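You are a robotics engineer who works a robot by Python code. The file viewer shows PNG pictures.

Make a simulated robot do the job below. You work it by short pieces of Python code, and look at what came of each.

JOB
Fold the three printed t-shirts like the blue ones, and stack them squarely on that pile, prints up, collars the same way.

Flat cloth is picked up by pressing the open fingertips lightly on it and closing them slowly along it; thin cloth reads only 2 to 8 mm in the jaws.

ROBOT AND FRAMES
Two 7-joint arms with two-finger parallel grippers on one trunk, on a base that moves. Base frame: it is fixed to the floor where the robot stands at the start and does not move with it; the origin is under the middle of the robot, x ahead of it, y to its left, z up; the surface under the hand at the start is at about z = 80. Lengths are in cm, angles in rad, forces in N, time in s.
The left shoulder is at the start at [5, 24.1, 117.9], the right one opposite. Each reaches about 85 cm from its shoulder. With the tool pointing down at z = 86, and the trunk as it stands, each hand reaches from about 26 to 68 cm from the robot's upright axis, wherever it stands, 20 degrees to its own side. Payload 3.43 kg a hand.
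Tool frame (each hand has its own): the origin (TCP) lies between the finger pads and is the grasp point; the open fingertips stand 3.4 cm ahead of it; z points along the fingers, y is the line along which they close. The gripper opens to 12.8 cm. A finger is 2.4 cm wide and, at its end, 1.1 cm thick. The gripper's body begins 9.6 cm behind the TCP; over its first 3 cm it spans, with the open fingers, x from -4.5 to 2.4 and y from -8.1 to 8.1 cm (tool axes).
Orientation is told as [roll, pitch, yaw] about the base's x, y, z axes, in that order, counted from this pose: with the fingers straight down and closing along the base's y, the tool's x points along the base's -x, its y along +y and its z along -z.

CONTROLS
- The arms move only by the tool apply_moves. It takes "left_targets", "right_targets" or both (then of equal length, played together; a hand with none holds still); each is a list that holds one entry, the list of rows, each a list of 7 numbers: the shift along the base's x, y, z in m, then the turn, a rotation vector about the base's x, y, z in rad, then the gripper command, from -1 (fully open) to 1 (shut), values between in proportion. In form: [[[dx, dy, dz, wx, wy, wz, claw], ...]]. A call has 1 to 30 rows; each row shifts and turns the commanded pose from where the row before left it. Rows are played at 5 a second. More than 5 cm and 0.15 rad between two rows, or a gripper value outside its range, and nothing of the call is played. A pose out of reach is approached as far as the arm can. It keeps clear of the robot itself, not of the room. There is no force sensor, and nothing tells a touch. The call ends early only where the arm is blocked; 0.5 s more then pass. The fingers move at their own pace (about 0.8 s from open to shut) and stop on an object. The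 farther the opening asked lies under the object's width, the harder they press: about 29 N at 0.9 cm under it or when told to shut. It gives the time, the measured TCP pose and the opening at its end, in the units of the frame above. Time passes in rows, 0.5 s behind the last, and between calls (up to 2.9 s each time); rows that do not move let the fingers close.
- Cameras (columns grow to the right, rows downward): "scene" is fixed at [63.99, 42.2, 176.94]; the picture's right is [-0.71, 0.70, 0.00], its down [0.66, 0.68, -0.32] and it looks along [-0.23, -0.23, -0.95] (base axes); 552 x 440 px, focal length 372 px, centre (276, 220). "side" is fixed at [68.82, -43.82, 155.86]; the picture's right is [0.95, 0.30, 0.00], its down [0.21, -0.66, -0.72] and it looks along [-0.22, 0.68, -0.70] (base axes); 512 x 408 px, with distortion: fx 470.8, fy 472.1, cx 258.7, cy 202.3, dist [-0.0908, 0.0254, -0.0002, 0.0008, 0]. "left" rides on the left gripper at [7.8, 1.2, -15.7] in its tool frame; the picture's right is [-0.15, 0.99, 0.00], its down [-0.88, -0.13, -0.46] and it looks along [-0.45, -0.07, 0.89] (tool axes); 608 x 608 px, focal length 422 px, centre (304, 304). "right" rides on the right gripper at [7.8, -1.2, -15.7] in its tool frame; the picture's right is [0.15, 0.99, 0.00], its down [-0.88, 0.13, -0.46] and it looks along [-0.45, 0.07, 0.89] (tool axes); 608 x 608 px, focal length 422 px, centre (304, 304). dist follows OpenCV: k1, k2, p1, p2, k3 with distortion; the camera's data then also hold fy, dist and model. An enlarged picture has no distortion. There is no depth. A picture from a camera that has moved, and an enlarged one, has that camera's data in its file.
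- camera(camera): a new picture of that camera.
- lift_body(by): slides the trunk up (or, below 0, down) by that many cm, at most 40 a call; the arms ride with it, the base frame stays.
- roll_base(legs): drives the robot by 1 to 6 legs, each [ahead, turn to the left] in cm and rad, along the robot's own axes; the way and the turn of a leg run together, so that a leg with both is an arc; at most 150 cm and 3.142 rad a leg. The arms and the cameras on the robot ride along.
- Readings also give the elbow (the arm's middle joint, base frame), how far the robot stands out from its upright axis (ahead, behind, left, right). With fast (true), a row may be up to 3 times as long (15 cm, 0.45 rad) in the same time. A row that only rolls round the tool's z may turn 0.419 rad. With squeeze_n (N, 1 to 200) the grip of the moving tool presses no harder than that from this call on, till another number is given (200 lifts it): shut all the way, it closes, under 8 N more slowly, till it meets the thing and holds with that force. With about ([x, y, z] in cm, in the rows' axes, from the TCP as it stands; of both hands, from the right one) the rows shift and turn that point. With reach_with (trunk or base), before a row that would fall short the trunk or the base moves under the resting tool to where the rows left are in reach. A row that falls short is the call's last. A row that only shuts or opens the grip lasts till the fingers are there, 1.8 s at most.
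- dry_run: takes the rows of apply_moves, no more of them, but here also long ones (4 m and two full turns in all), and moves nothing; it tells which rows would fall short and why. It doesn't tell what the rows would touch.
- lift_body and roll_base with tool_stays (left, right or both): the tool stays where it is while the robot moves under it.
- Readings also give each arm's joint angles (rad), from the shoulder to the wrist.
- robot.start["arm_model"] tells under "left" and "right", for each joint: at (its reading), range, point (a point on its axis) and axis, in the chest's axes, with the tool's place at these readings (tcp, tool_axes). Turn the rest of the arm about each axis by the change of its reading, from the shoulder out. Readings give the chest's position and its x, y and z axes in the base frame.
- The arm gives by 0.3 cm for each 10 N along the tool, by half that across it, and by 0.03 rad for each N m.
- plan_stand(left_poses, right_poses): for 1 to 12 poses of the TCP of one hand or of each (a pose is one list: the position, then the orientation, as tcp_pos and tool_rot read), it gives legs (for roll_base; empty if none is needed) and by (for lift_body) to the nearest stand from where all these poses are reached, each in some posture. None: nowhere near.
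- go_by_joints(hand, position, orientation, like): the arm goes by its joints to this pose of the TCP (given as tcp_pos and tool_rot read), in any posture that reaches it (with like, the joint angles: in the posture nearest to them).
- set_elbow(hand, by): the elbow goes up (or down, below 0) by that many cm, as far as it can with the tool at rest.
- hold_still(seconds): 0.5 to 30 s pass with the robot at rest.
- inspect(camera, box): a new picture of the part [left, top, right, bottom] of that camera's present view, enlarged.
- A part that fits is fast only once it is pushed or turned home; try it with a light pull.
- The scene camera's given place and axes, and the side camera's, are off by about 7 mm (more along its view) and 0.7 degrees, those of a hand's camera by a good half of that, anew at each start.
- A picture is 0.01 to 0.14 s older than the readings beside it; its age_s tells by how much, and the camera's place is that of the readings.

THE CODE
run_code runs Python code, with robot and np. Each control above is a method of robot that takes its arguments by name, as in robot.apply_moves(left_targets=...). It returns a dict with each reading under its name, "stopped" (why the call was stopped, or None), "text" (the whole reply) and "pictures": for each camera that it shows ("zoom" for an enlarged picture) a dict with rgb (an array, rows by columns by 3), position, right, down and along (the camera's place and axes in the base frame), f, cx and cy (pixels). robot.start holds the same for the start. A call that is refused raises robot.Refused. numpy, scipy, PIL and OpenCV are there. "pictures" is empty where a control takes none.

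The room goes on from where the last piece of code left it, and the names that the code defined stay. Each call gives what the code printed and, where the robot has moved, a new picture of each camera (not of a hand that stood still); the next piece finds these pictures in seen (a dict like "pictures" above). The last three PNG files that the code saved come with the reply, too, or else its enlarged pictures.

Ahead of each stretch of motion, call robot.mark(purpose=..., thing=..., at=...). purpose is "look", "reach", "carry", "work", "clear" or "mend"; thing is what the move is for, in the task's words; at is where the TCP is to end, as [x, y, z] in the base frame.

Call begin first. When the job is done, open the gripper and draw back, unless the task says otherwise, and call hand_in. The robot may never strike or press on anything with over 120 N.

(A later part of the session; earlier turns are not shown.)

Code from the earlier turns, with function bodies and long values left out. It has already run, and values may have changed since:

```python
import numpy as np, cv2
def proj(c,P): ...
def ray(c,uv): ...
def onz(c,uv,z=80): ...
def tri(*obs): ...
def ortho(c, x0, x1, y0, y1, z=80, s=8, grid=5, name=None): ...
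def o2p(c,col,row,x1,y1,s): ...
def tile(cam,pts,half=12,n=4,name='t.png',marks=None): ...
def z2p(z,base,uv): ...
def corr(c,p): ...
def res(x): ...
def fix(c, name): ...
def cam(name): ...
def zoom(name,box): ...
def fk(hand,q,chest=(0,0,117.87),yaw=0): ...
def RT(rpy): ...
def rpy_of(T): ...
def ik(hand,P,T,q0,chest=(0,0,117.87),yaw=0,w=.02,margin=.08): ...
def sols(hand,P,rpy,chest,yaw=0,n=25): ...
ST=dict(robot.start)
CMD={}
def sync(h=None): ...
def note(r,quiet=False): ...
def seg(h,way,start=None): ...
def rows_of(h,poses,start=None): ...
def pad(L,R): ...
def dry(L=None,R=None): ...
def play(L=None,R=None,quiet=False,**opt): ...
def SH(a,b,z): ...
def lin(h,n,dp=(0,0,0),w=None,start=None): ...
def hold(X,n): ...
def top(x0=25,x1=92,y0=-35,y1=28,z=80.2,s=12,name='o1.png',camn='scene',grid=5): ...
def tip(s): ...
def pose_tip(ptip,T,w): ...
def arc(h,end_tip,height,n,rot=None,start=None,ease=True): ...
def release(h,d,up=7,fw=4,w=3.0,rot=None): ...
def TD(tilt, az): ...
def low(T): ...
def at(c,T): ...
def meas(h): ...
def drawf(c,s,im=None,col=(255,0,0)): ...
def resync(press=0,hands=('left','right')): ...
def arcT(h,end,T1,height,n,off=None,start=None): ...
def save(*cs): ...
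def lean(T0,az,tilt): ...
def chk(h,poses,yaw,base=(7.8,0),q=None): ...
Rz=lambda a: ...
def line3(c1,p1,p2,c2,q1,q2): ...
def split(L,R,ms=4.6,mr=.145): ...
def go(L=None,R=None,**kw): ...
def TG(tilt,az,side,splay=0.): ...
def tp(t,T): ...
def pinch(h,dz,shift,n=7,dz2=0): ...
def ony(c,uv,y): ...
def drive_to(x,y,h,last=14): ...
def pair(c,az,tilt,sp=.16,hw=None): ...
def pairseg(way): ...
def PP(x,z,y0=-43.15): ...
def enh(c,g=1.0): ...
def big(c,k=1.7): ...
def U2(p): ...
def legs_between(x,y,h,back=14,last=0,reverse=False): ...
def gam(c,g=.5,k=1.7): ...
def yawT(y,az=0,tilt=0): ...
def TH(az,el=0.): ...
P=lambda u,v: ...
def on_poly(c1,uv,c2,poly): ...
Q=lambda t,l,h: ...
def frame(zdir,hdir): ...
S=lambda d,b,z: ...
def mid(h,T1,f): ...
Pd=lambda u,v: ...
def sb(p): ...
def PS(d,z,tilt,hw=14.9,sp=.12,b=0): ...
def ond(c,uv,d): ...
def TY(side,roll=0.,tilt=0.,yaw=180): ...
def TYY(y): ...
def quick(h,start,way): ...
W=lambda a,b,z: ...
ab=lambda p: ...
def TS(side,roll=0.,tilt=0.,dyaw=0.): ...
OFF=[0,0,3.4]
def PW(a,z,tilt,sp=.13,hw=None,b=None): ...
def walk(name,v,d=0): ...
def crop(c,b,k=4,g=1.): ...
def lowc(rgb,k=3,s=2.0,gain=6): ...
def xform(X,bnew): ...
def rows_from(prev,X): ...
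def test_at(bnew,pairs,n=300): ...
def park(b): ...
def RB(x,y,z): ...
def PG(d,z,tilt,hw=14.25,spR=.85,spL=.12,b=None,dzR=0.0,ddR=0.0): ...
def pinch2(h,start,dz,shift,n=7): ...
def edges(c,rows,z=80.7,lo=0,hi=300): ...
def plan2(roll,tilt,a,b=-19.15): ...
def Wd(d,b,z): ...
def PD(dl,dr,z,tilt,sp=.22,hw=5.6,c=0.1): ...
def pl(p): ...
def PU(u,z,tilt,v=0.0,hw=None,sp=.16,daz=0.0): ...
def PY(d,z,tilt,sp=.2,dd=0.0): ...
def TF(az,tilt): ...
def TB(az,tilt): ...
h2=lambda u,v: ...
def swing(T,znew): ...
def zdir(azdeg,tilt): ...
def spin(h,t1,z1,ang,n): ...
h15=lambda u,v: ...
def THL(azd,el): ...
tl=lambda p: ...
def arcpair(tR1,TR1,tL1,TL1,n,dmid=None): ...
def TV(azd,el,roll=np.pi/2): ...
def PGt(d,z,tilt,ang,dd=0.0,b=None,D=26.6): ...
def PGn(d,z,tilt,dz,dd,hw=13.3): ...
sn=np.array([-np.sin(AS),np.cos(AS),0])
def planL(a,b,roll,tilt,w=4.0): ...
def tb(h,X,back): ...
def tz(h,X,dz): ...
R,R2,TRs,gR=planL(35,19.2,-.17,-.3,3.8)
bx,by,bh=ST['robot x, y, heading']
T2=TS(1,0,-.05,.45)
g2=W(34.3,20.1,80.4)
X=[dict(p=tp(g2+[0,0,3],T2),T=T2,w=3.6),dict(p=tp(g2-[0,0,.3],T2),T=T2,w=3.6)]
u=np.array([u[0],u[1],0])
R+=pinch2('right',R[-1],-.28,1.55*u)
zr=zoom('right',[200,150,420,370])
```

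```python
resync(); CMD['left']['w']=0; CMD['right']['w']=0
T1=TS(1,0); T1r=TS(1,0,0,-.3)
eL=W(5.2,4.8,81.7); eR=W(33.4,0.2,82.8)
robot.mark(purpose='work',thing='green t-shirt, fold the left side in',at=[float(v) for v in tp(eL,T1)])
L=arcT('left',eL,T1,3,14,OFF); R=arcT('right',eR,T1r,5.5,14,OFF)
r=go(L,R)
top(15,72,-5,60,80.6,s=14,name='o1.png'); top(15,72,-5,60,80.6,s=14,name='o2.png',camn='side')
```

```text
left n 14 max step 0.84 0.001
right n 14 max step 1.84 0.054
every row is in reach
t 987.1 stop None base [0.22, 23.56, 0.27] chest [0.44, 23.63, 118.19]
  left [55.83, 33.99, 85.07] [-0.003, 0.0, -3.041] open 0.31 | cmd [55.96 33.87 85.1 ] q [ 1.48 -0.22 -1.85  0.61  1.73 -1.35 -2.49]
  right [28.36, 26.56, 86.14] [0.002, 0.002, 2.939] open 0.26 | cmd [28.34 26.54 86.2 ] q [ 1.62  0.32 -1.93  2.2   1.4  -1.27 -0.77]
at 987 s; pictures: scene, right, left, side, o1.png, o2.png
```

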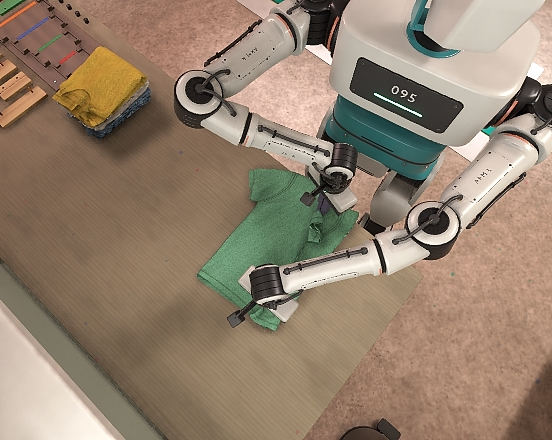

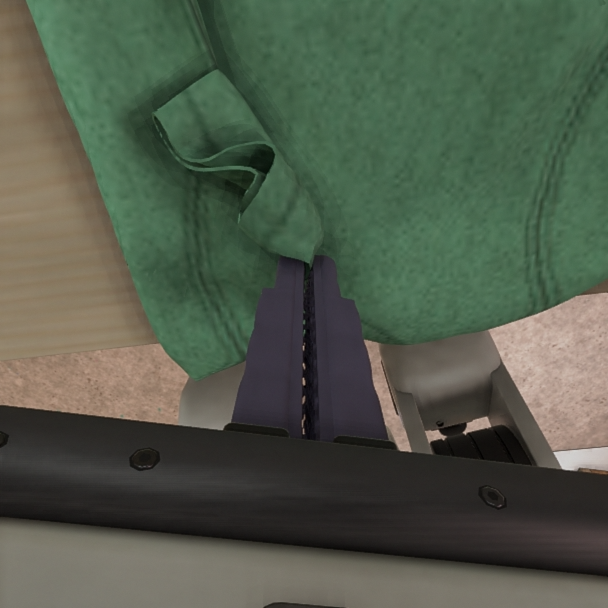

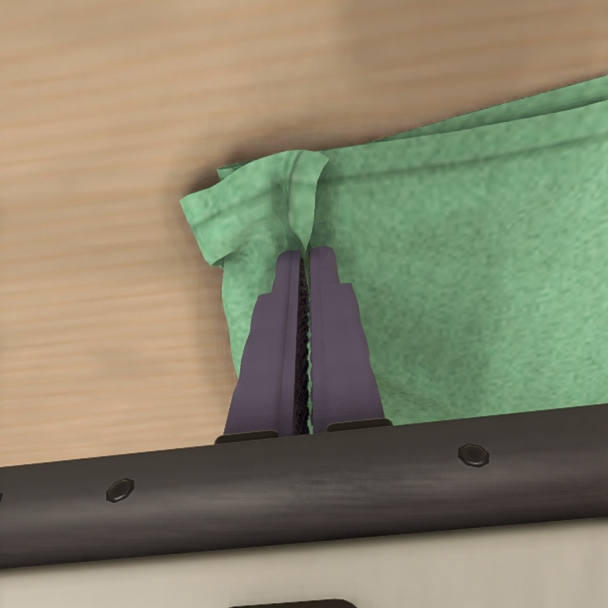

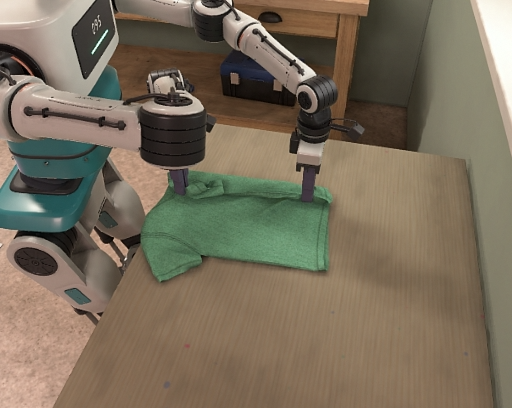

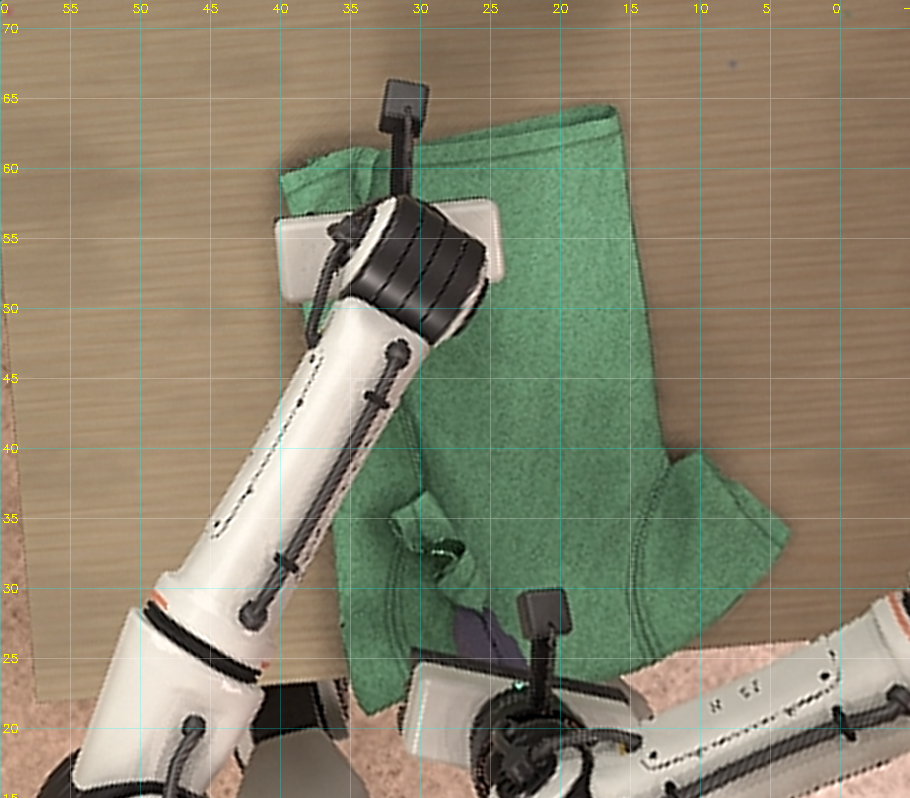

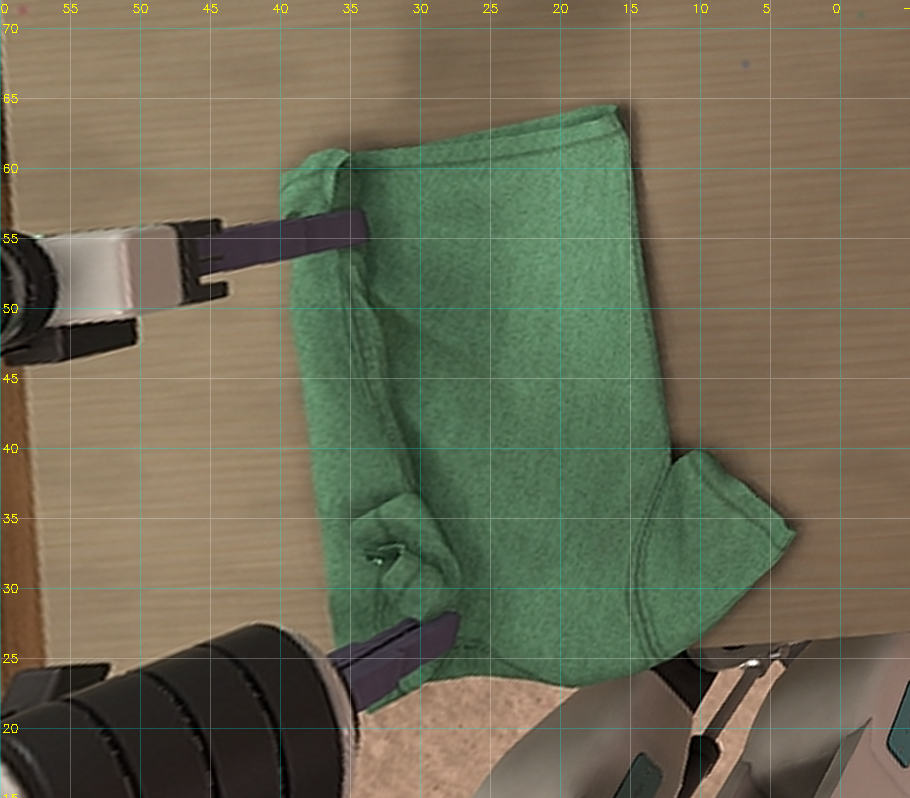

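```python
cl=cam('left'); cr=cam('right'); cs=cam('scene')
print('left fold (left cam)',[ab(onz(cl,uv,80.7)) for uv in [(181,200),(210,265),(222,270),(225,310),(240,390),(218,170)]])
print('left fold (right cam)',[ab(onz(cr,uv,80.7)) for uv in [(27,3),(70,120),(120,250),(160,342),(192,378)]])
print('right armhole',[ab(onz(cr,uv,80.5)) for uv in [(603,58),(535,200),(540,305)]])
print('collar U',[ab(onz(cr,uv,80.5)) for uv in [(365,325),(400,342)]])
print('hem',[ab(onz(cl,uv,80.4)) for uv in [(330,150),(400,135),(605,78),(605,100)]])
print('right seam',[ab([x,y,80]) for x,y in [(64.3,16.0),(55,15.1),(45,13.5),(39,12.3),(34,3.6),(25.2,13.3)]])
zr=zoom('right',[100,40,400,400]); zl=zoom('left',[150,110,390,350]); save(gam(zr,.7,1.5),gam(zl,.8,1.5))
```

```text
left fold (left cam) [array([ 1.2, 10.3, 80.7]), array([ 4.5,  9.8, 80.7]), array([ 4.8,  9.2, 80.7]), array([ 7.1,  9.6, 80.7]), array([12.3,  9.9, 80.7]), array([ 0.1,  8.3, 80.7])]
left fold (right cam) [array([20.7,  9.5, 80.7]), array([25.1,  9.5, 80.7]), array([31.3,  9.4, 80.7]), array([36.9,  9. , 80.7]), array([39.6,  7.9, 80.7])]
right armhole [array([ 26.1, -13.8,  80.5]), array([ 31.8, -11.5,  80.5]), array([ 37.8, -12.3,  80.5])]
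collar U [array([37.6, -2.7, 80.5]), array([39.1, -4.6, 80.5])]
hem [array([ 0. ,  3.3, 80.4]), array([-0.2,  0.2, 80.4]), array([-1.2, -8.3, 80.4]), array([-0.3, -8.4, 80.4])]
right seam [array([ -1.4, -13.8,  80. ]), array([  8. , -13.8,  80. ]), array([ 18.1, -14.4,  80. ]), array([ 24.2, -15. ,  80. ]), array([ 30. , -23.2,  80. ]), array([ 37.8, -12.7,  80. ])]
at 987 s; pictures: p0.png, p1.png
```

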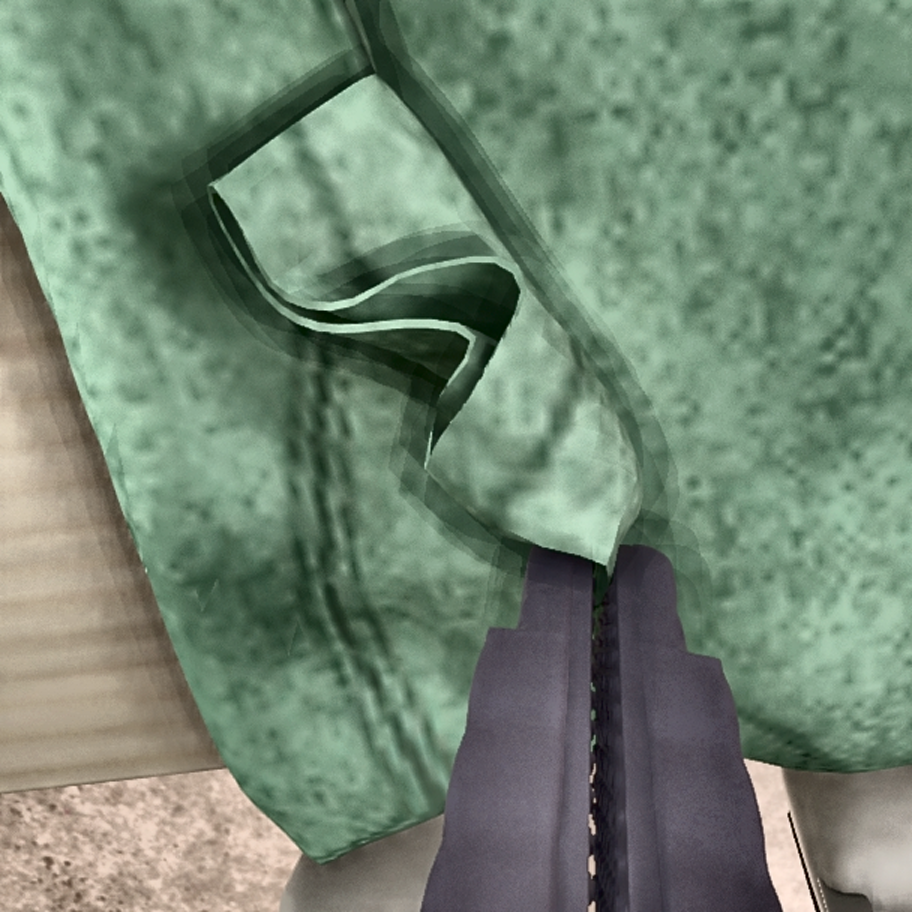

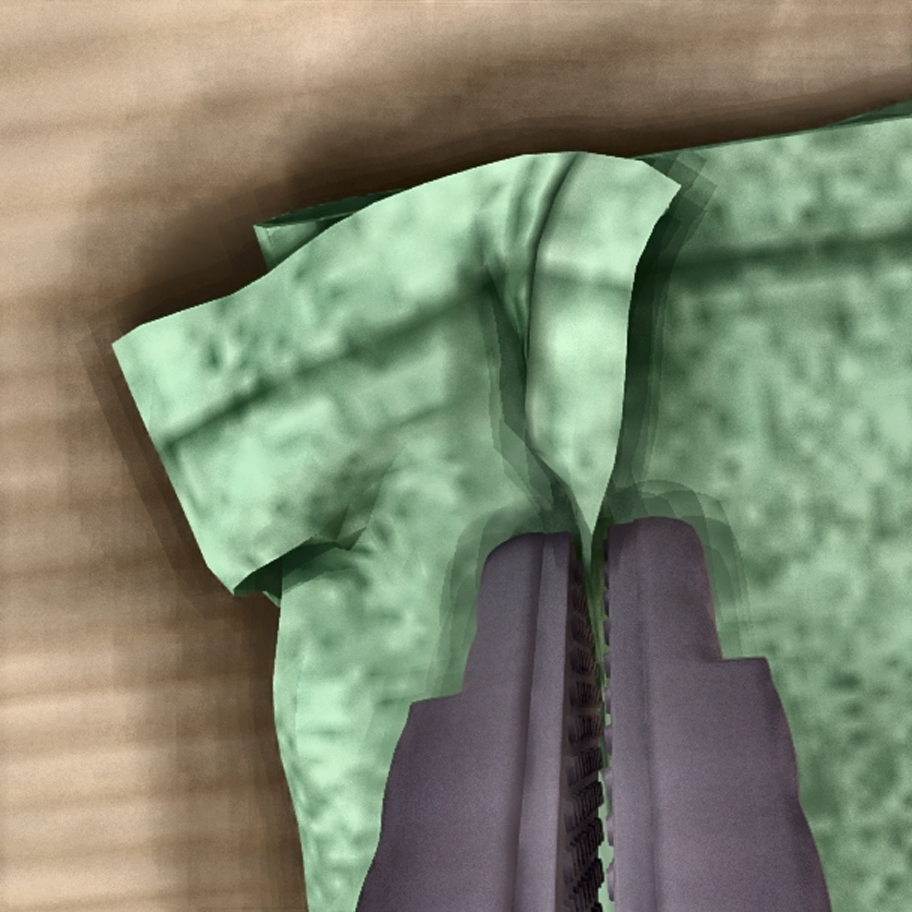

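```python
robot.mark(purpose='clear',thing='green t-shirt, left flap',at=[float(v) for v in tp(W(3.8,-2,86),T1)])
T1b=TS(1,0,0,-.6)
L=seg('left',[(2,tp(W(5.2,4.0,81.6),T1),T1,0),(3,tp(W(5.1,3.9,81.6),T1),T1,2.8),(3,tp(W(4.3,1.4,81.4),T1),T1,3.0),(3,tp(W(3.8,-1.6,81.5),T1),T1,3.0),(3,tp(W(5,-3.5,88),T1),T1,3.4)])
R=seg('right',[(2,tp(W(33.3,-.6,82.6),T1b),T1b,0),(3,tp(W(33.0,-.6,82.4),T1b),T1b,4.6),(3,tp(W(31.0,-3.6,82.0),T1b),T1b,4.6),(3,tp(W(30,-8.5,81.9),T1b),T1b,4.6),(3,tp(W(29,-11,88),T1b),T1b,3.5)])
if dry(*split(L,R)):
    r=go(L,R)
    top(15,72,-5,60,80.6,s=14,name='o2.png',camn='side'); zr=zoom('right',[0,40,400,440]); save(gam(zr,.7,1.5))
```

```text
left n 16 max step 3.21 0.0
right n 16 max step 3.02 0.075
left hand would fall short: row 9, 10, 11, 12, 13 (row 9: the arm would meet the robot's body; short by 0.9 cm and 0.0 rad; no clear posture reaches the last pose from here; it does with the base 10.0 cm ahead and 0.0 to the left; it does with the tool turned by [-0.175, -0.209, 0.0] rad about the base axes; with reach_with the robot looks for a place from which the rows are in reach)
at 987 s; pictures: scene, side
```

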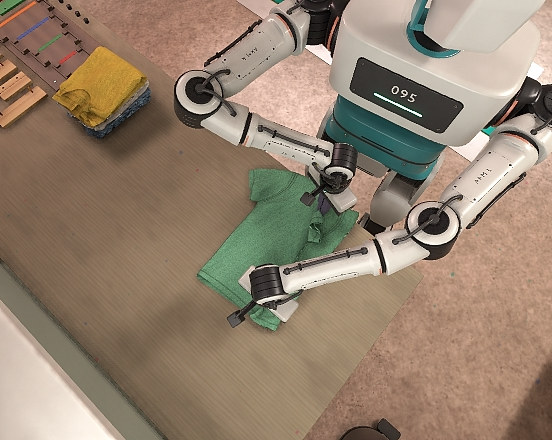

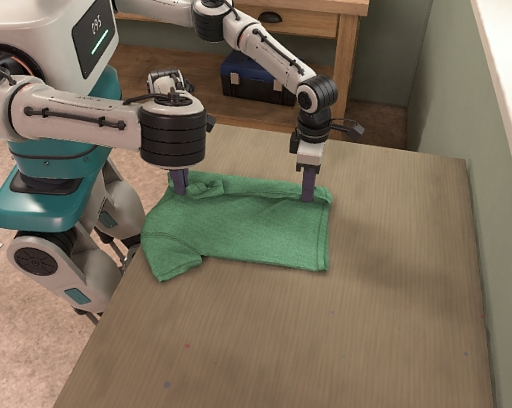

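```python
Tb=TS(1,.12,.08); Tc=TS(1,.24,.18)
L=seg('left',[(2,tp(W(5.2,4.0,81.6),T1),T1,0),(3,tp(W(5.1,3.9,81.7),T1),T1,2.8),(3,tp(W(4.3,1.4,81.7),Tb),Tb,3.0),(3,tp(W(3.8,-1.4,82.0),Tc),Tc,3.0),(3,tp(W(6,1,88),Tb),Tb,3.4)])
if dry(*split(L,R)):
    r=go(L,R)
    top(15,72,-5,60,80.6,s=14,name='o2.png',camn='side'); zr=zoom('right',[0,40,400,440]); save(gam(zr,.7,1.5))
```

```text
left n 16 max step 3.25 0.052
right n 16 max step 3.02 0.075
every row is in reach
left n 16 max step 3.25 0.052
right n 16 max step 3.02 0.075
every row is in reach
t 990.8 stop None base [0.21, 23.57, 0.27] chest [0.5, 23.7, 118.46]
  left [55.05, 30.45, 91.29] [0.115, 0.081, -3.041] open 3.43 | cmd [55.22 30.39 91.36] q [ 1.62 -0.1  -1.81  0.93  1.77 -1.26 -2.31]
  right [33.81, 15.79, 91.3] [0.001, -0.004, 2.638] open 3.55 | cmd [33.81 15.82 91.4 ] q [ 1.8   0.81 -1.96  2.37  1.52 -1.3  -0.83]
at 991 s; pictures: scene, right, left, side, o2.png, p0.png
```

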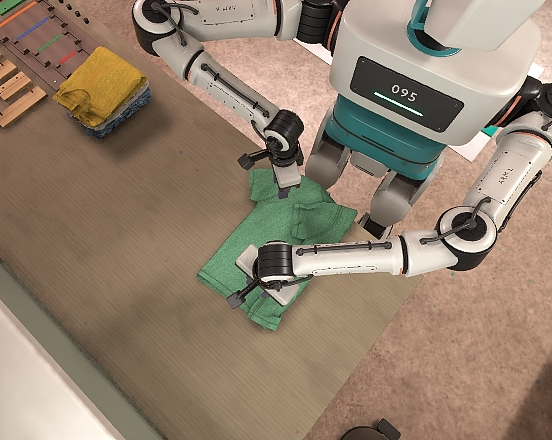

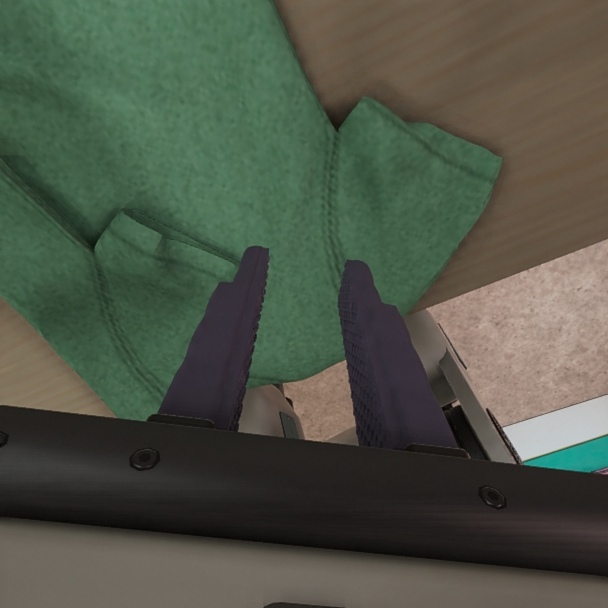

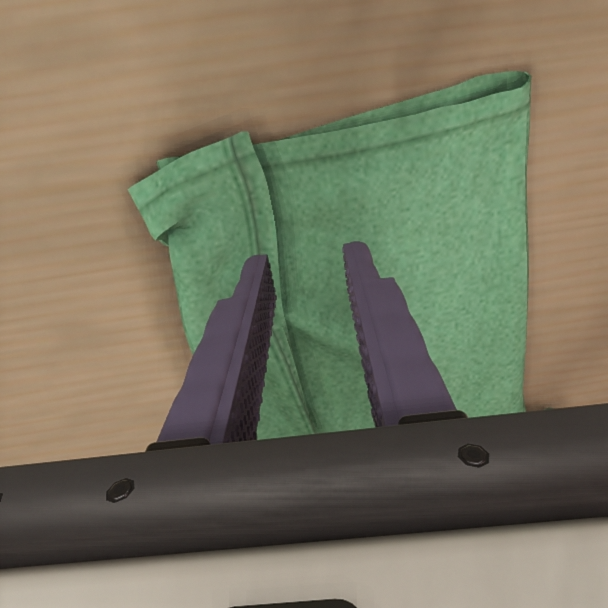

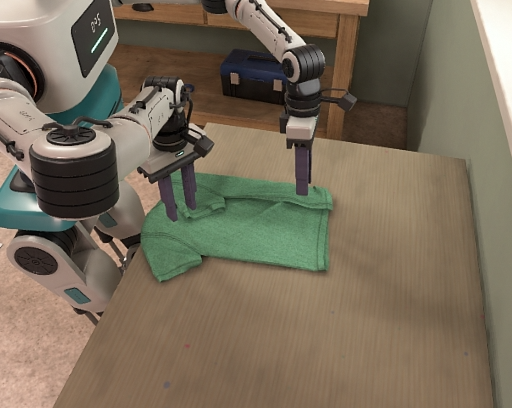

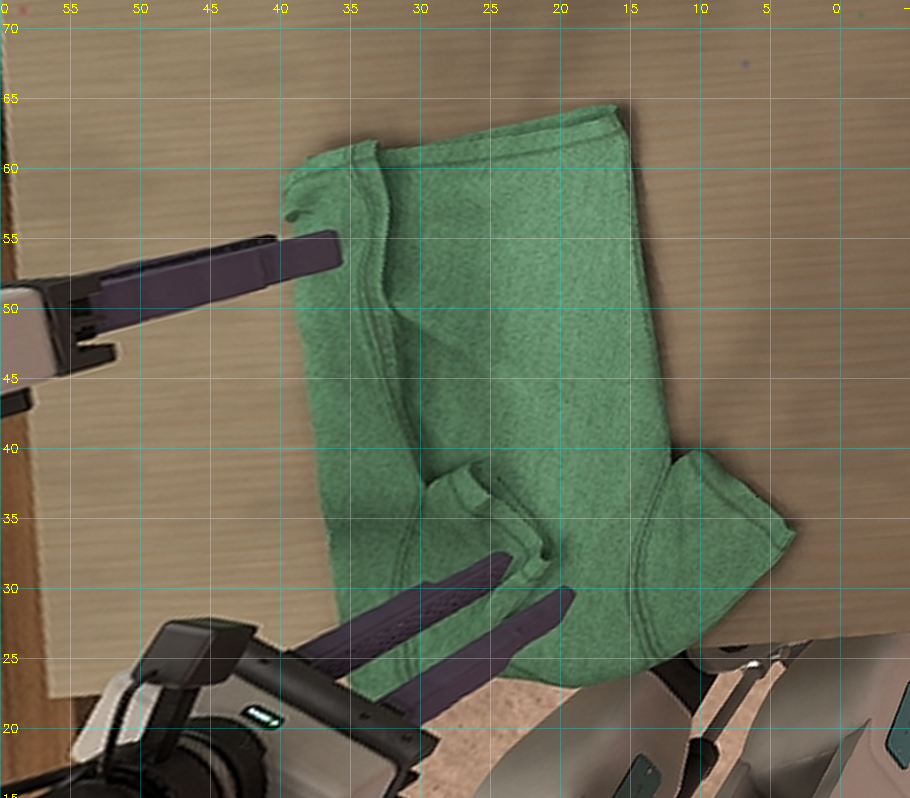

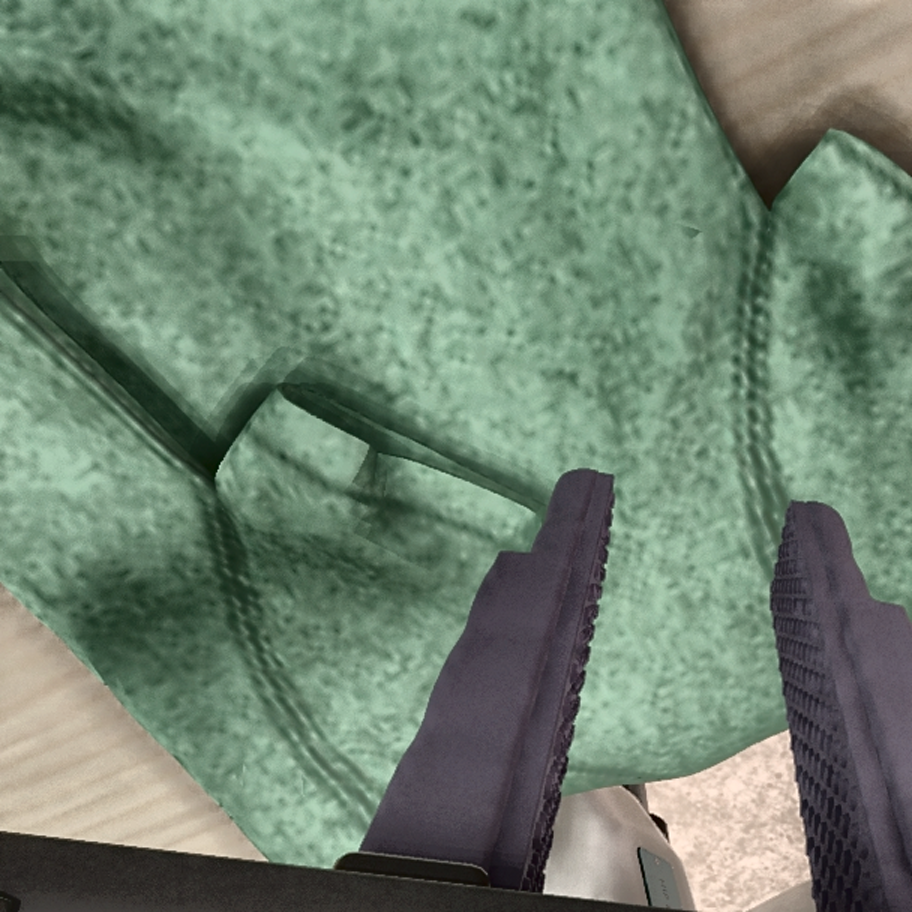

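```python
robot.mark(purpose='reach',thing='green t-shirt, right side',at=W(3.3,-13,84).round(1).tolist())
r=note(robot.roll_base(legs=[[4.6,-.2]])); resync()
cl=cam('left'); cr=cam('right')
top(15,72,-5,60,80.4,s=14,name='o1.png')
print(ab(tip(meas('left'))),ab(tip(meas('right'))))
```

```text
t 992.2 stop None base [4.72, 24.81, 0.065] chest [4.93, 24.27, 118.43]
  left [59.92, 20.27, 91.36] [0.113, 0.082, 3.04] open 3.43 | cmd [55.22 30.39 91.36] q [ 1.62 -0.1  -1.81  0.93  1.77 -1.26 -2.31]
  right [36.21, 10.1, 91.11] [0.001, -0.001, 2.436] open 3.55 | cmd [33.81 15.82 91.4 ] q [ 1.8   0.8  -1.96  2.37  1.52 -1.3  -0.83]
[ 2.4 -9.6 88. ] [ 27.2 -16.9  87.7]
at 992 s; pictures: scene, right, left, side, o1.png
```

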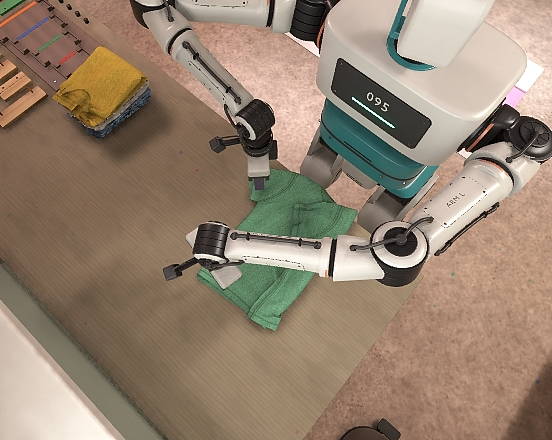

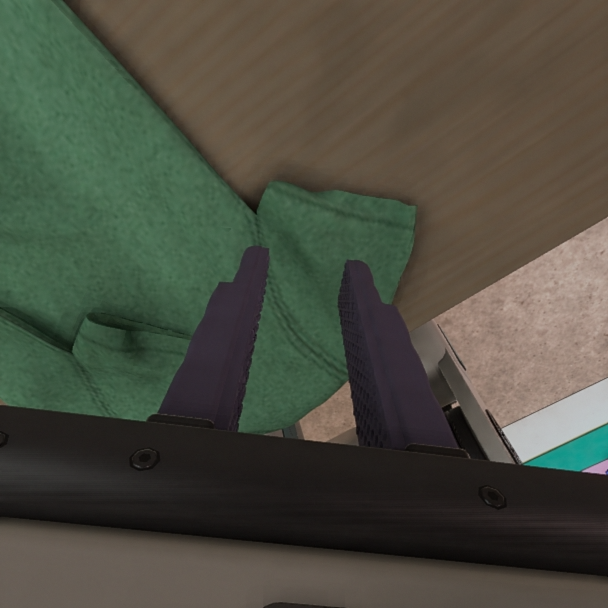

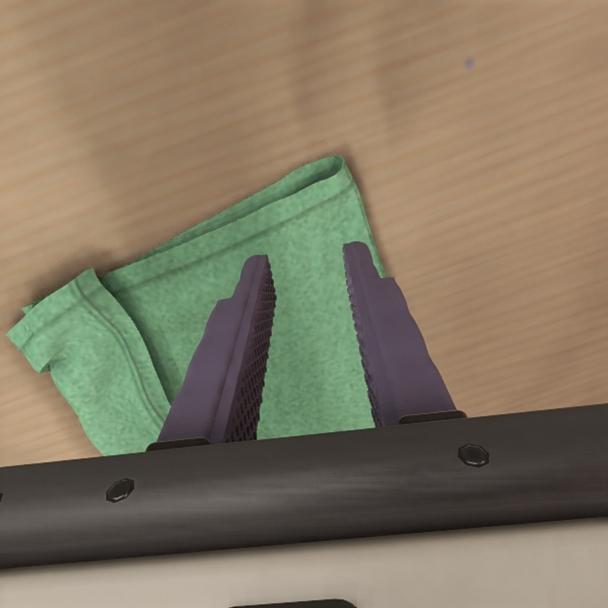

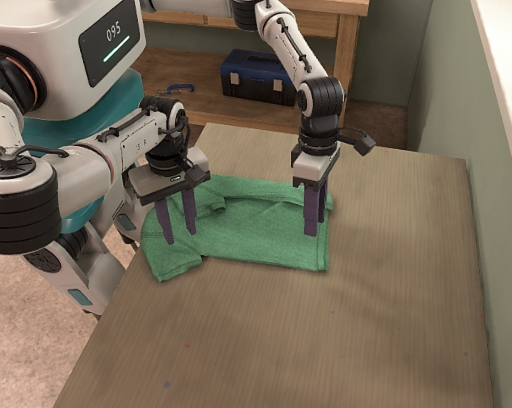

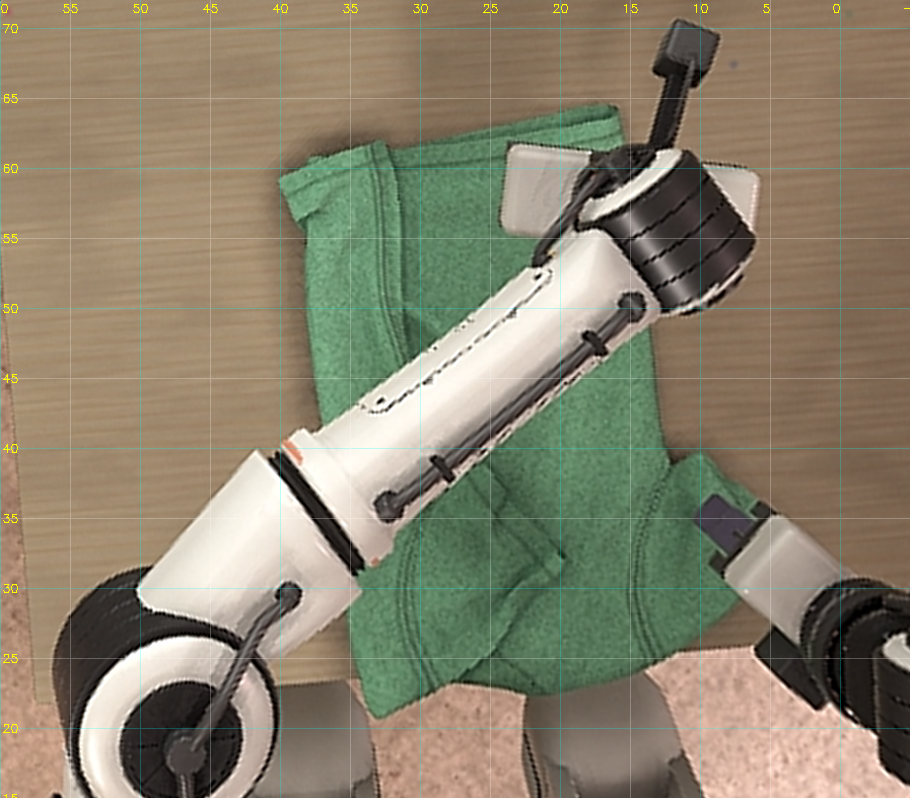

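```python
print('sleeve top edge',[ab(onz(cr,uv,80.5)) for uv in [(416,207),(410,255),(392,305),(348,378)]],'cuff',[ab(onz(cr,uv,80.5)) for uv in [(272,182),(258,212)]])
print('right seam',[ab(onz(cr,uv,80.4)) for uv in [(55,3),(150,103)]],[ab(onz(cl,uv,80.4)) for uv in [(341,157),(358,190),(375,240),(384,275)]])
print('left fold',[ab(onz(cl,uv,80.7)) for uv in [(7,335),(38,372),(50,375),(75,415),(103,455),(23,307)]])
print('flap edge',[ab(onz(cl,uv,81)) for uv in [(93,268),(125,310),(170,400)]])
TLh=TS(-1,0); TRs=TS(-1,0,0,-.55)
gL=W(3.0,-13.9-.6+1.5,80.4); gR=W(32.8,-18.9,80.4)
L=seg('left',[(6,tp(gL+[0,0,3],TLh),TLh,3.0)]); R=seg('right',[(6,tp(gR+[0,0,3],TRs),TRs,3.6)])
L2=seg('left',[(3,tp(gL,TLh),TLh,3.0)],start=L[-1]); R2=seg('right',[(3,tp(gR,TRs),TRs,3.6)],start=R[-1])
T1=TS(-1,0); T1r=TS(-1,0,0,.3)
L3=arcT('left',W(3,-2.5,81.7),T1,3,12,OFF,start=L2[-1]); R3=arcT('right',W(32,3,83.2),T1r,5.5,12,OFF,start=R2[-1])
R4=seg('right',[(4,tp(W(30,10,83),T1r),T1r,4)],start=R3[-1]); L4=seg('left',[(4,tp(W(3,3,82),T1),T1,3)],start=L3[-1])
print(dry(*split(L+L2+L3+L4,R+R2+R3+R4)))
```

```text
sleeve top edge [array([ 29.9, -23.3,  80.5]), array([ 32.4, -21.4,  80.5]), array([ 34.8, -18.5,  80.5]), array([ 38.1, -12.6,  80.5])] cuff [array([ 23.4, -17.2,  80.5]), array([ 24.3, -15.3,  80.5])]
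right seam [array([  9.9, -14. ,  80.4]), array([ 16. , -14.5,  80.4])] [array([ -1.4, -13.9,  80.4]), array([  0.9, -14.3,  80.4]), array([  4.3, -14.4,  80.4]), array([  6.8, -14.3,  80.4])]
left fold [array([ 1.3, 10. , 80.7]), array([ 4.3,  9.8, 80.7]), array([ 4.8,  9.2, 80.7]), array([ 8.3,  9.5, 80.7]), array([12.2,  9.5, 80.7]), array([-0. ,  8. , 80.7])]
flap edge [array([-0.7,  2.7, 81. ]), array([ 2.5,  2.3, 81. ]), array([ 9.7,  2.8, 81. ])]
left n 25 max step 1.38 0.041
right n 25 max step 2.48 0.071
left hand would fall short: row 5, 6, 8 (row 5: the arm would meet the robot's body; short by 1.0 cm and 0.035 rad; another posture of the arm reaches the last pose; with reach_with the robot looks for a place from which the rows are in reach)
right hand would fall short: row 6 (row 6: joint 4 at its end (1 is at the shoulder); short by 1.3 cm and 0.035 rad; another posture of the arm reaches the last pose; with reach_with the robot looks for a place from which the rows are in reach)
False
at 992 s; pictures: scene, side
```

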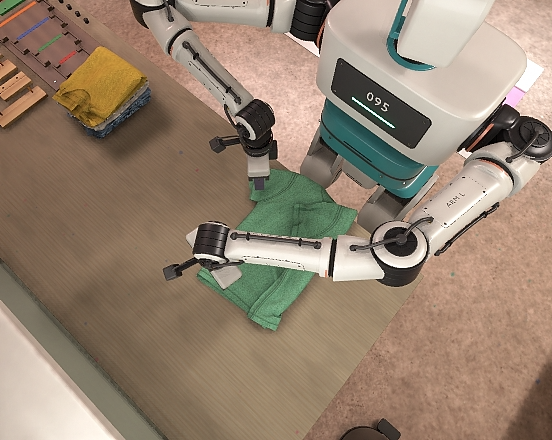

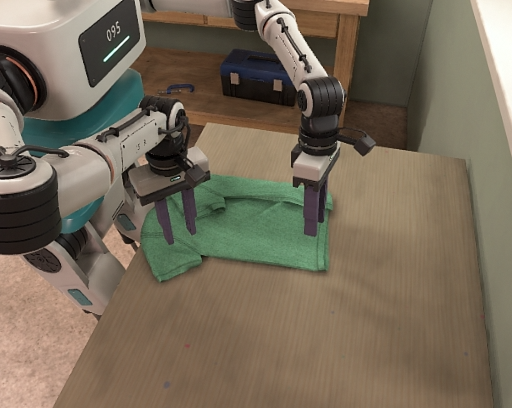

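```python
def planR(tl_,yl,tr_,aL=3.2):
    TLh=TS(-1,0,tl_,yl); TRs=TS(-1,0,tr_,-.6)
    gL=W(aL,-14.35-.65+1.5,80.4+abs(tl_)*.9); gR=W(32.6,-19.2,80.4+abs(tr_)*.9)
    L=seg('left',[(6,tp(gL+[0,0,2.5],TLh),TLh,3.0)]); R=seg('right',[(6,tp(gR+[0,0,2.5],TRs),TRs,3.6)])
    L2=seg('left',[(3,tp(gL-[0,0,.3],TLh),TLh,3.0)],start=L[-1]); R2=seg('right',[(3,tp(gR-[0,0,.3],TRs),TRs,3.6)],start=R[-1])
    L3=arcT('left',W(aL,-2.5,81.7),T1,3,12,OFF,start=L2[-1]); R3=arcT('right',W(32,3,83.2),T1r,5.5,12,OFF,start=R2[-1])
    R4=seg('right',[(4,tp(W(30,10,83),T1r),T1r,4)],start=R3[-1]); L4=seg('left',[(4,tp(W(3,3,82),T1),T1,3)],start=L3[-1])
    return L,R,L2+L3+L4,R2+R3+R4,gL,gR,TLh,TRs
for a in [(.15,0,-.12),(.15,-.25,-.18),(.25,-.3,-.18,4)]:
    L,R,Lx,Rx,gL,gR,TLh,TRs=planR(*a); print(a); dry(*split(L+Lx,R+Rx))
```

```text
(0.15, 0, -0.12)
left n 25 max step 1.38 0.042
right n 25 max step 2.54 0.076
left hand would fall short: row 6 (row 6: the arm would meet the robot's body; short by 0.7 cm and 0.017 rad; another posture of the arm reaches the last pose; with reach_with the robot looks for a place from which the rows are in reach)
(0.15, -0.25, -0.18)
left n 25 max step 1.38 0.024
right n 25 max step 2.55 0.076
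every row is in reach
(0.25, -0.3, -0.18, 4)
left n 25 max step 1.4 0.036
right n 25 max step 2.55 0.076
every row is in reach
at 992 s; pictures: scene, side
```

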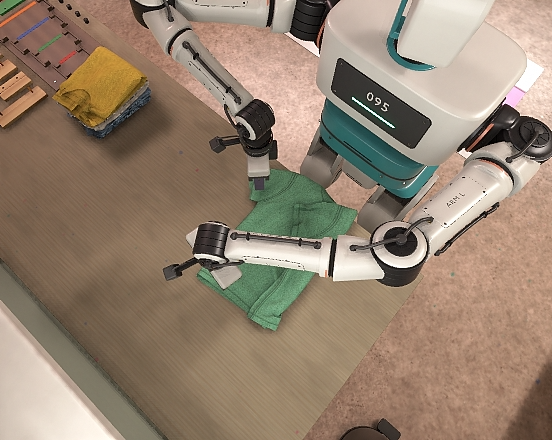

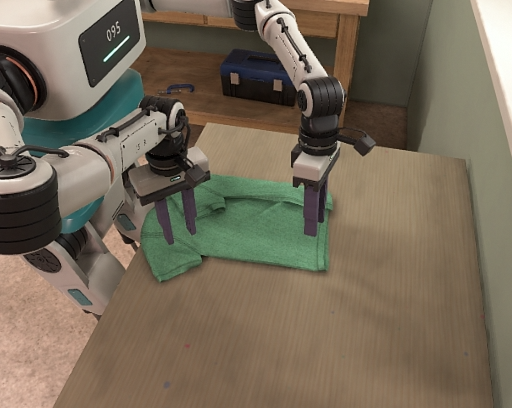

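```python
L,R,Lx,Rx,gL,gR,TLh,TRs=planR(.15,-.25,-.14)
r=go(L,R)
zr=zoom('right',[180,130,440,390]); zl=zoom('left',[180,130,440,390])
save(np.hstack([drawf(zl,dict(p=tp(gL,TLh),T=TLh,w=3.0)),drawf(zr,dict(p=tp(gR,TRs),T=TRs,w=3.6))]))
```

```text
left n 6 max step 1.1 0.023
right n 6 max step 1.23 0.041
every row is in reach
t 994.8 stop None base [4.75, 24.81, 0.063] chest [4.94, 24.3, 118.43]
  left [59.25, 15.94, 86.41] [0.0, 0.149, 2.989] open 3.03 | cmd [59.23 15.93 86.4 ] q [ 1.53 -0.3  -1.89  0.77  1.65 -1.23 -2.27]
  right [31.38, 6.96, 86.41] [-0.003, -0.142, 2.639] open 3.55 | cmd [31.45  7.08 86.39] q [ 1.67  0.99 -2.07  2.44  1.42 -1.2  -1.14]
at 995 s; pictures: scene, right, left, side, p0.png
```

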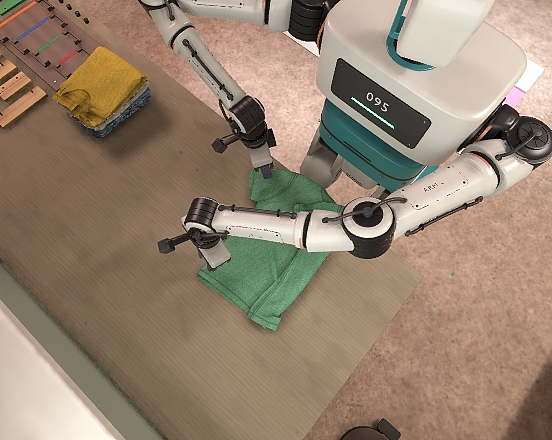

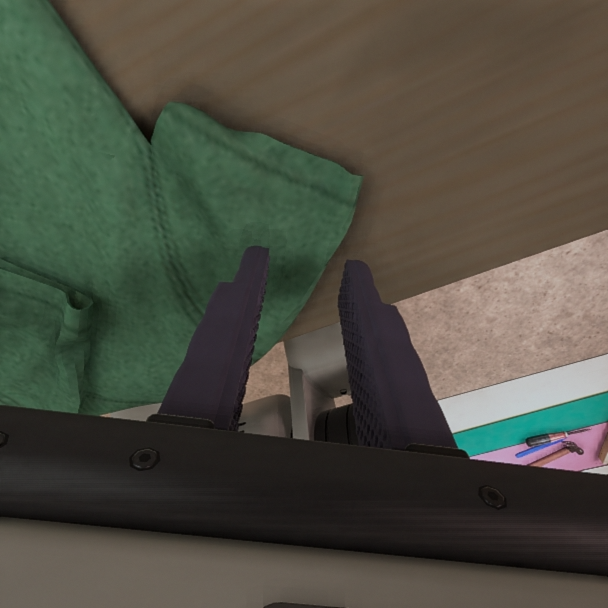

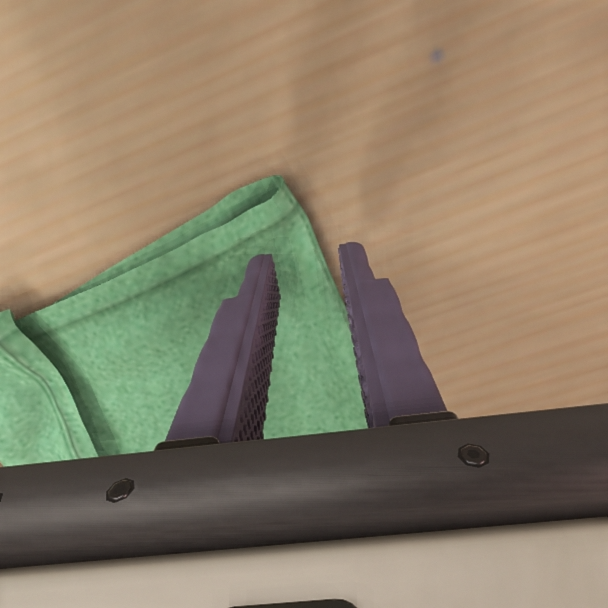

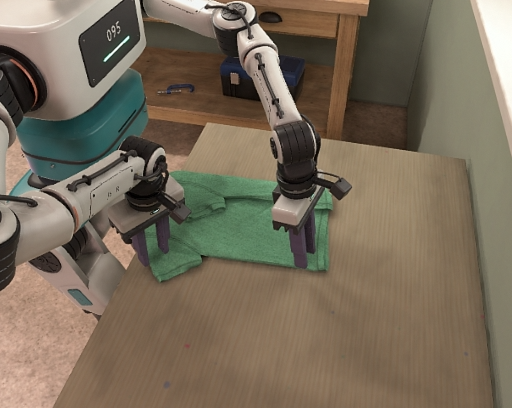

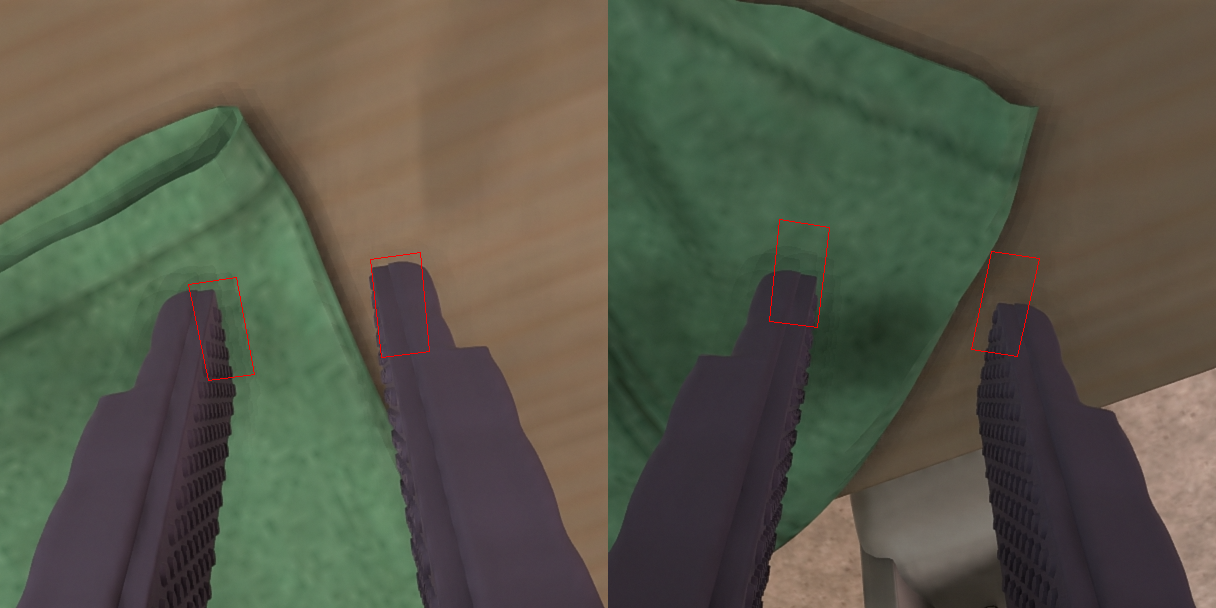

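```python
def inw(T,sg): 
    u=T[:,1]*np.sign(T[:,1]@sn)*sg; return np.array([u[0],u[1],0])
uL=inw(TLh,1); uR=inw(TRs,1)
gR=gR-.4*uR; gL=gL+.1*uL
L=seg('left',[(3,tp(gL,TLh),TLh,3.0)]); R=seg('right',[(3,tp(gR,TRs),TRs,3.6)])
L+=pinch2('left',L[-1],-.3,1.3*uL); R+=pinch2('right',R[-1],-.3,1.55*uR)
r=go(L,R)
print(ab(tip(meas('left'))),ab(tip(meas('right'))))
zr=zoom('right',[200,150,420,370]); zl=zoom('left',[200,150,420,370]); save(np.hstack([zl['rgb'],zr['rgb']]))
```

```text
left n 23 max step 1.31 0.0
right n 23 max step 1.56 0.0
every row is in reach
t 1000.2 stop None base [4.75, 24.81, 0.063] chest [4.89, 24.29, 118.44]
  left [59.61, 17.19, 83.61] [0.004, 0.15, 2.987] open 0.32 | cmd [59.44 17.31 83.6 ] q [ 1.34 -0.24 -1.6   0.78  1.28 -1.33 -2.3 ]
  right [32.02, 8.02, 83.62] [0.001, -0.137, 2.642] open 0.24 | cmd [32.    8.09 83.59] q [ 1.61  0.91 -2.1   2.38  1.34 -1.15 -1.1 ]
[  2.7 -12.3  80.2] [ 31.9 -18.3  80.3]
at 1000 s; pictures: scene, right, left, side, p0.png
```

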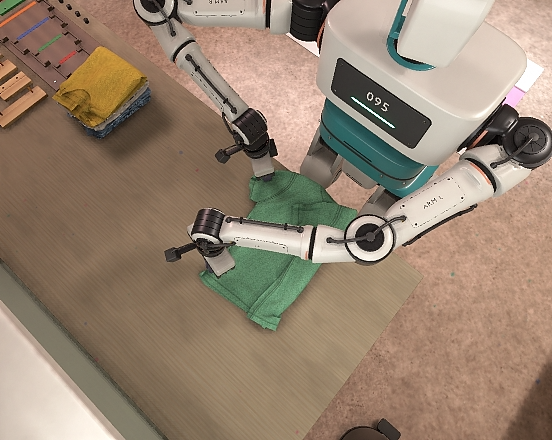

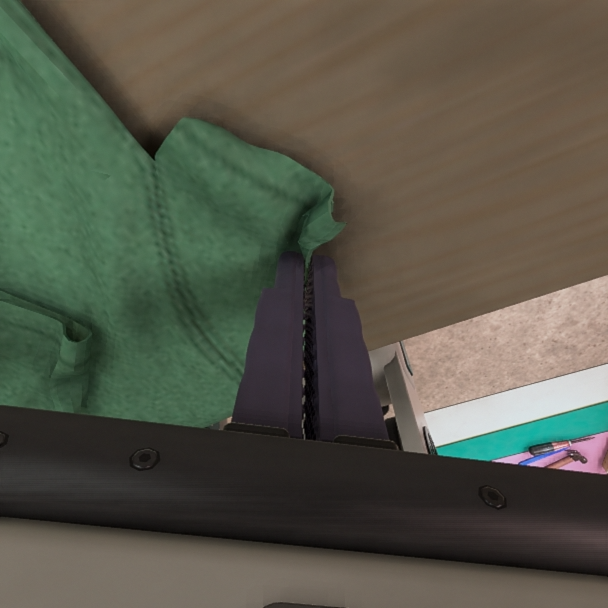

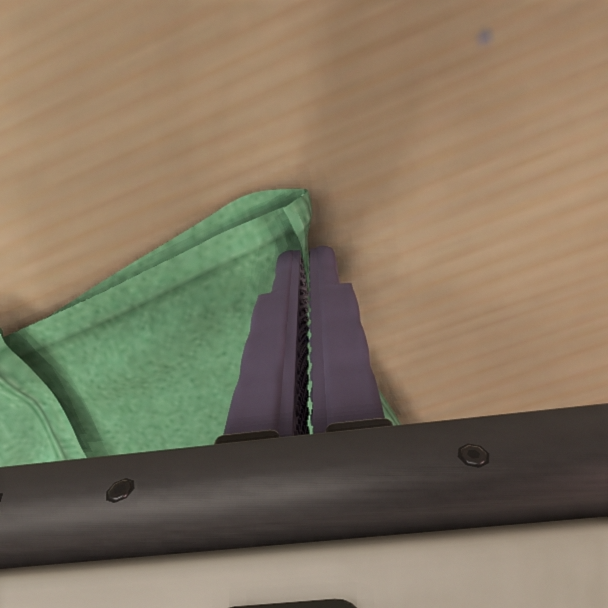

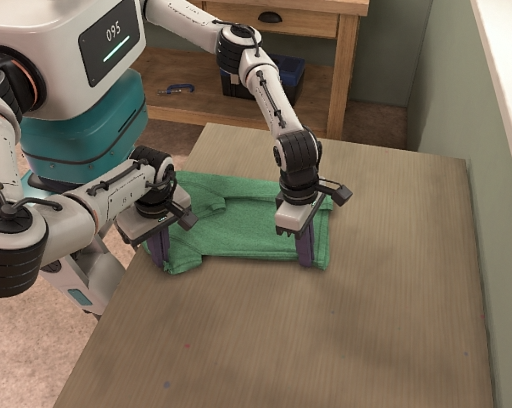

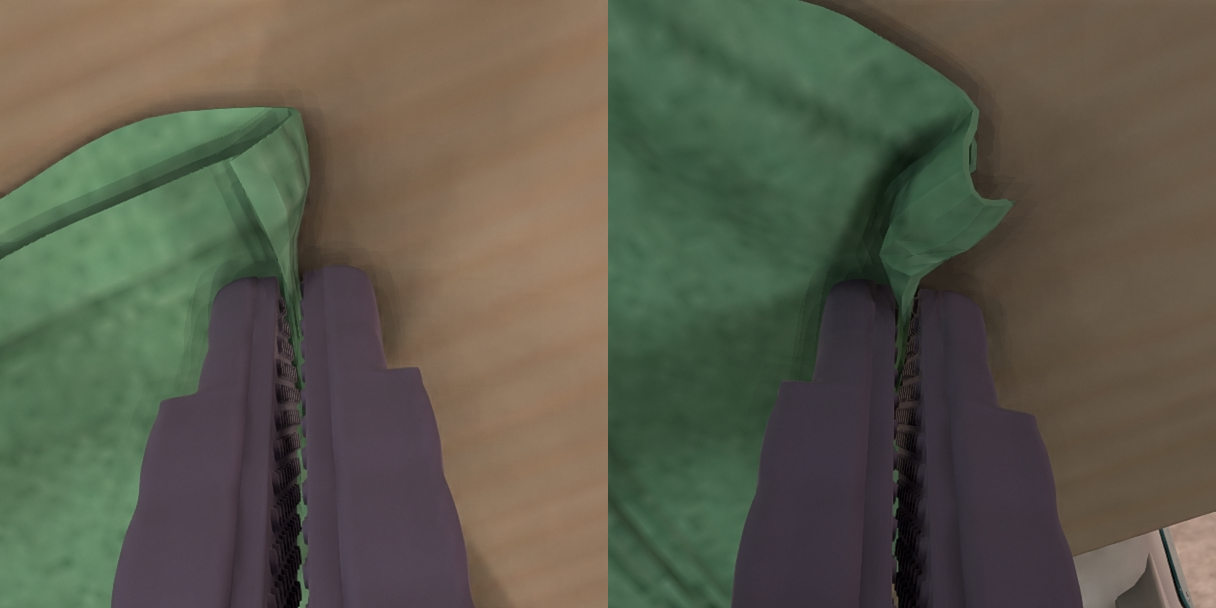

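```python
resync(); CMD['left']['w']=0; CMD['right']['w']=0
T1=TS(-1,0,0,.05); T1r=TS(-1,0,0,.35)
eL=W(3.1,-2.8,81.7); eR=W(32.0,1.7,83.3)
robot.mark(purpose='work',thing='green t-shirt, fold the right side in',at=[float(v) for v in tp(eL,T1)])
L=arcT('left',eL,T1,3.2,14,OFF); R=arcT('right',eR,T1r,5.8,14,OFF)
r=go(L,R)
top(15,72,-5,60,80.6,s=14,name='o2.png',camn='side')
```

```text
left n 14 max step 0.95 0.024
right n 14 max step 2.0 0.068
every row is in reach
t 1003.6 stop None base [4.75, 24.81, 0.063] chest [4.96, 24.37, 118.76]
  left [58.73, 26.66, 85.12] [-0.004, -0.003, -2.99] open 0.25 | cmd [58.79 26.51 85.1 ] q [ 1.34 -0.   -1.52  0.96  1.35 -1.49 -2.09]
  right [29.58, 28.25, 86.77] [-0.002, -0.004, -2.695] open 0.24 | cmd [29.59 28.17 86.7 ] q [ 1.64  0.06 -1.91  2.09  1.46 -1.25 -1.48]
at 1004 s; pictures: scene, right, left, side, o2.png
```

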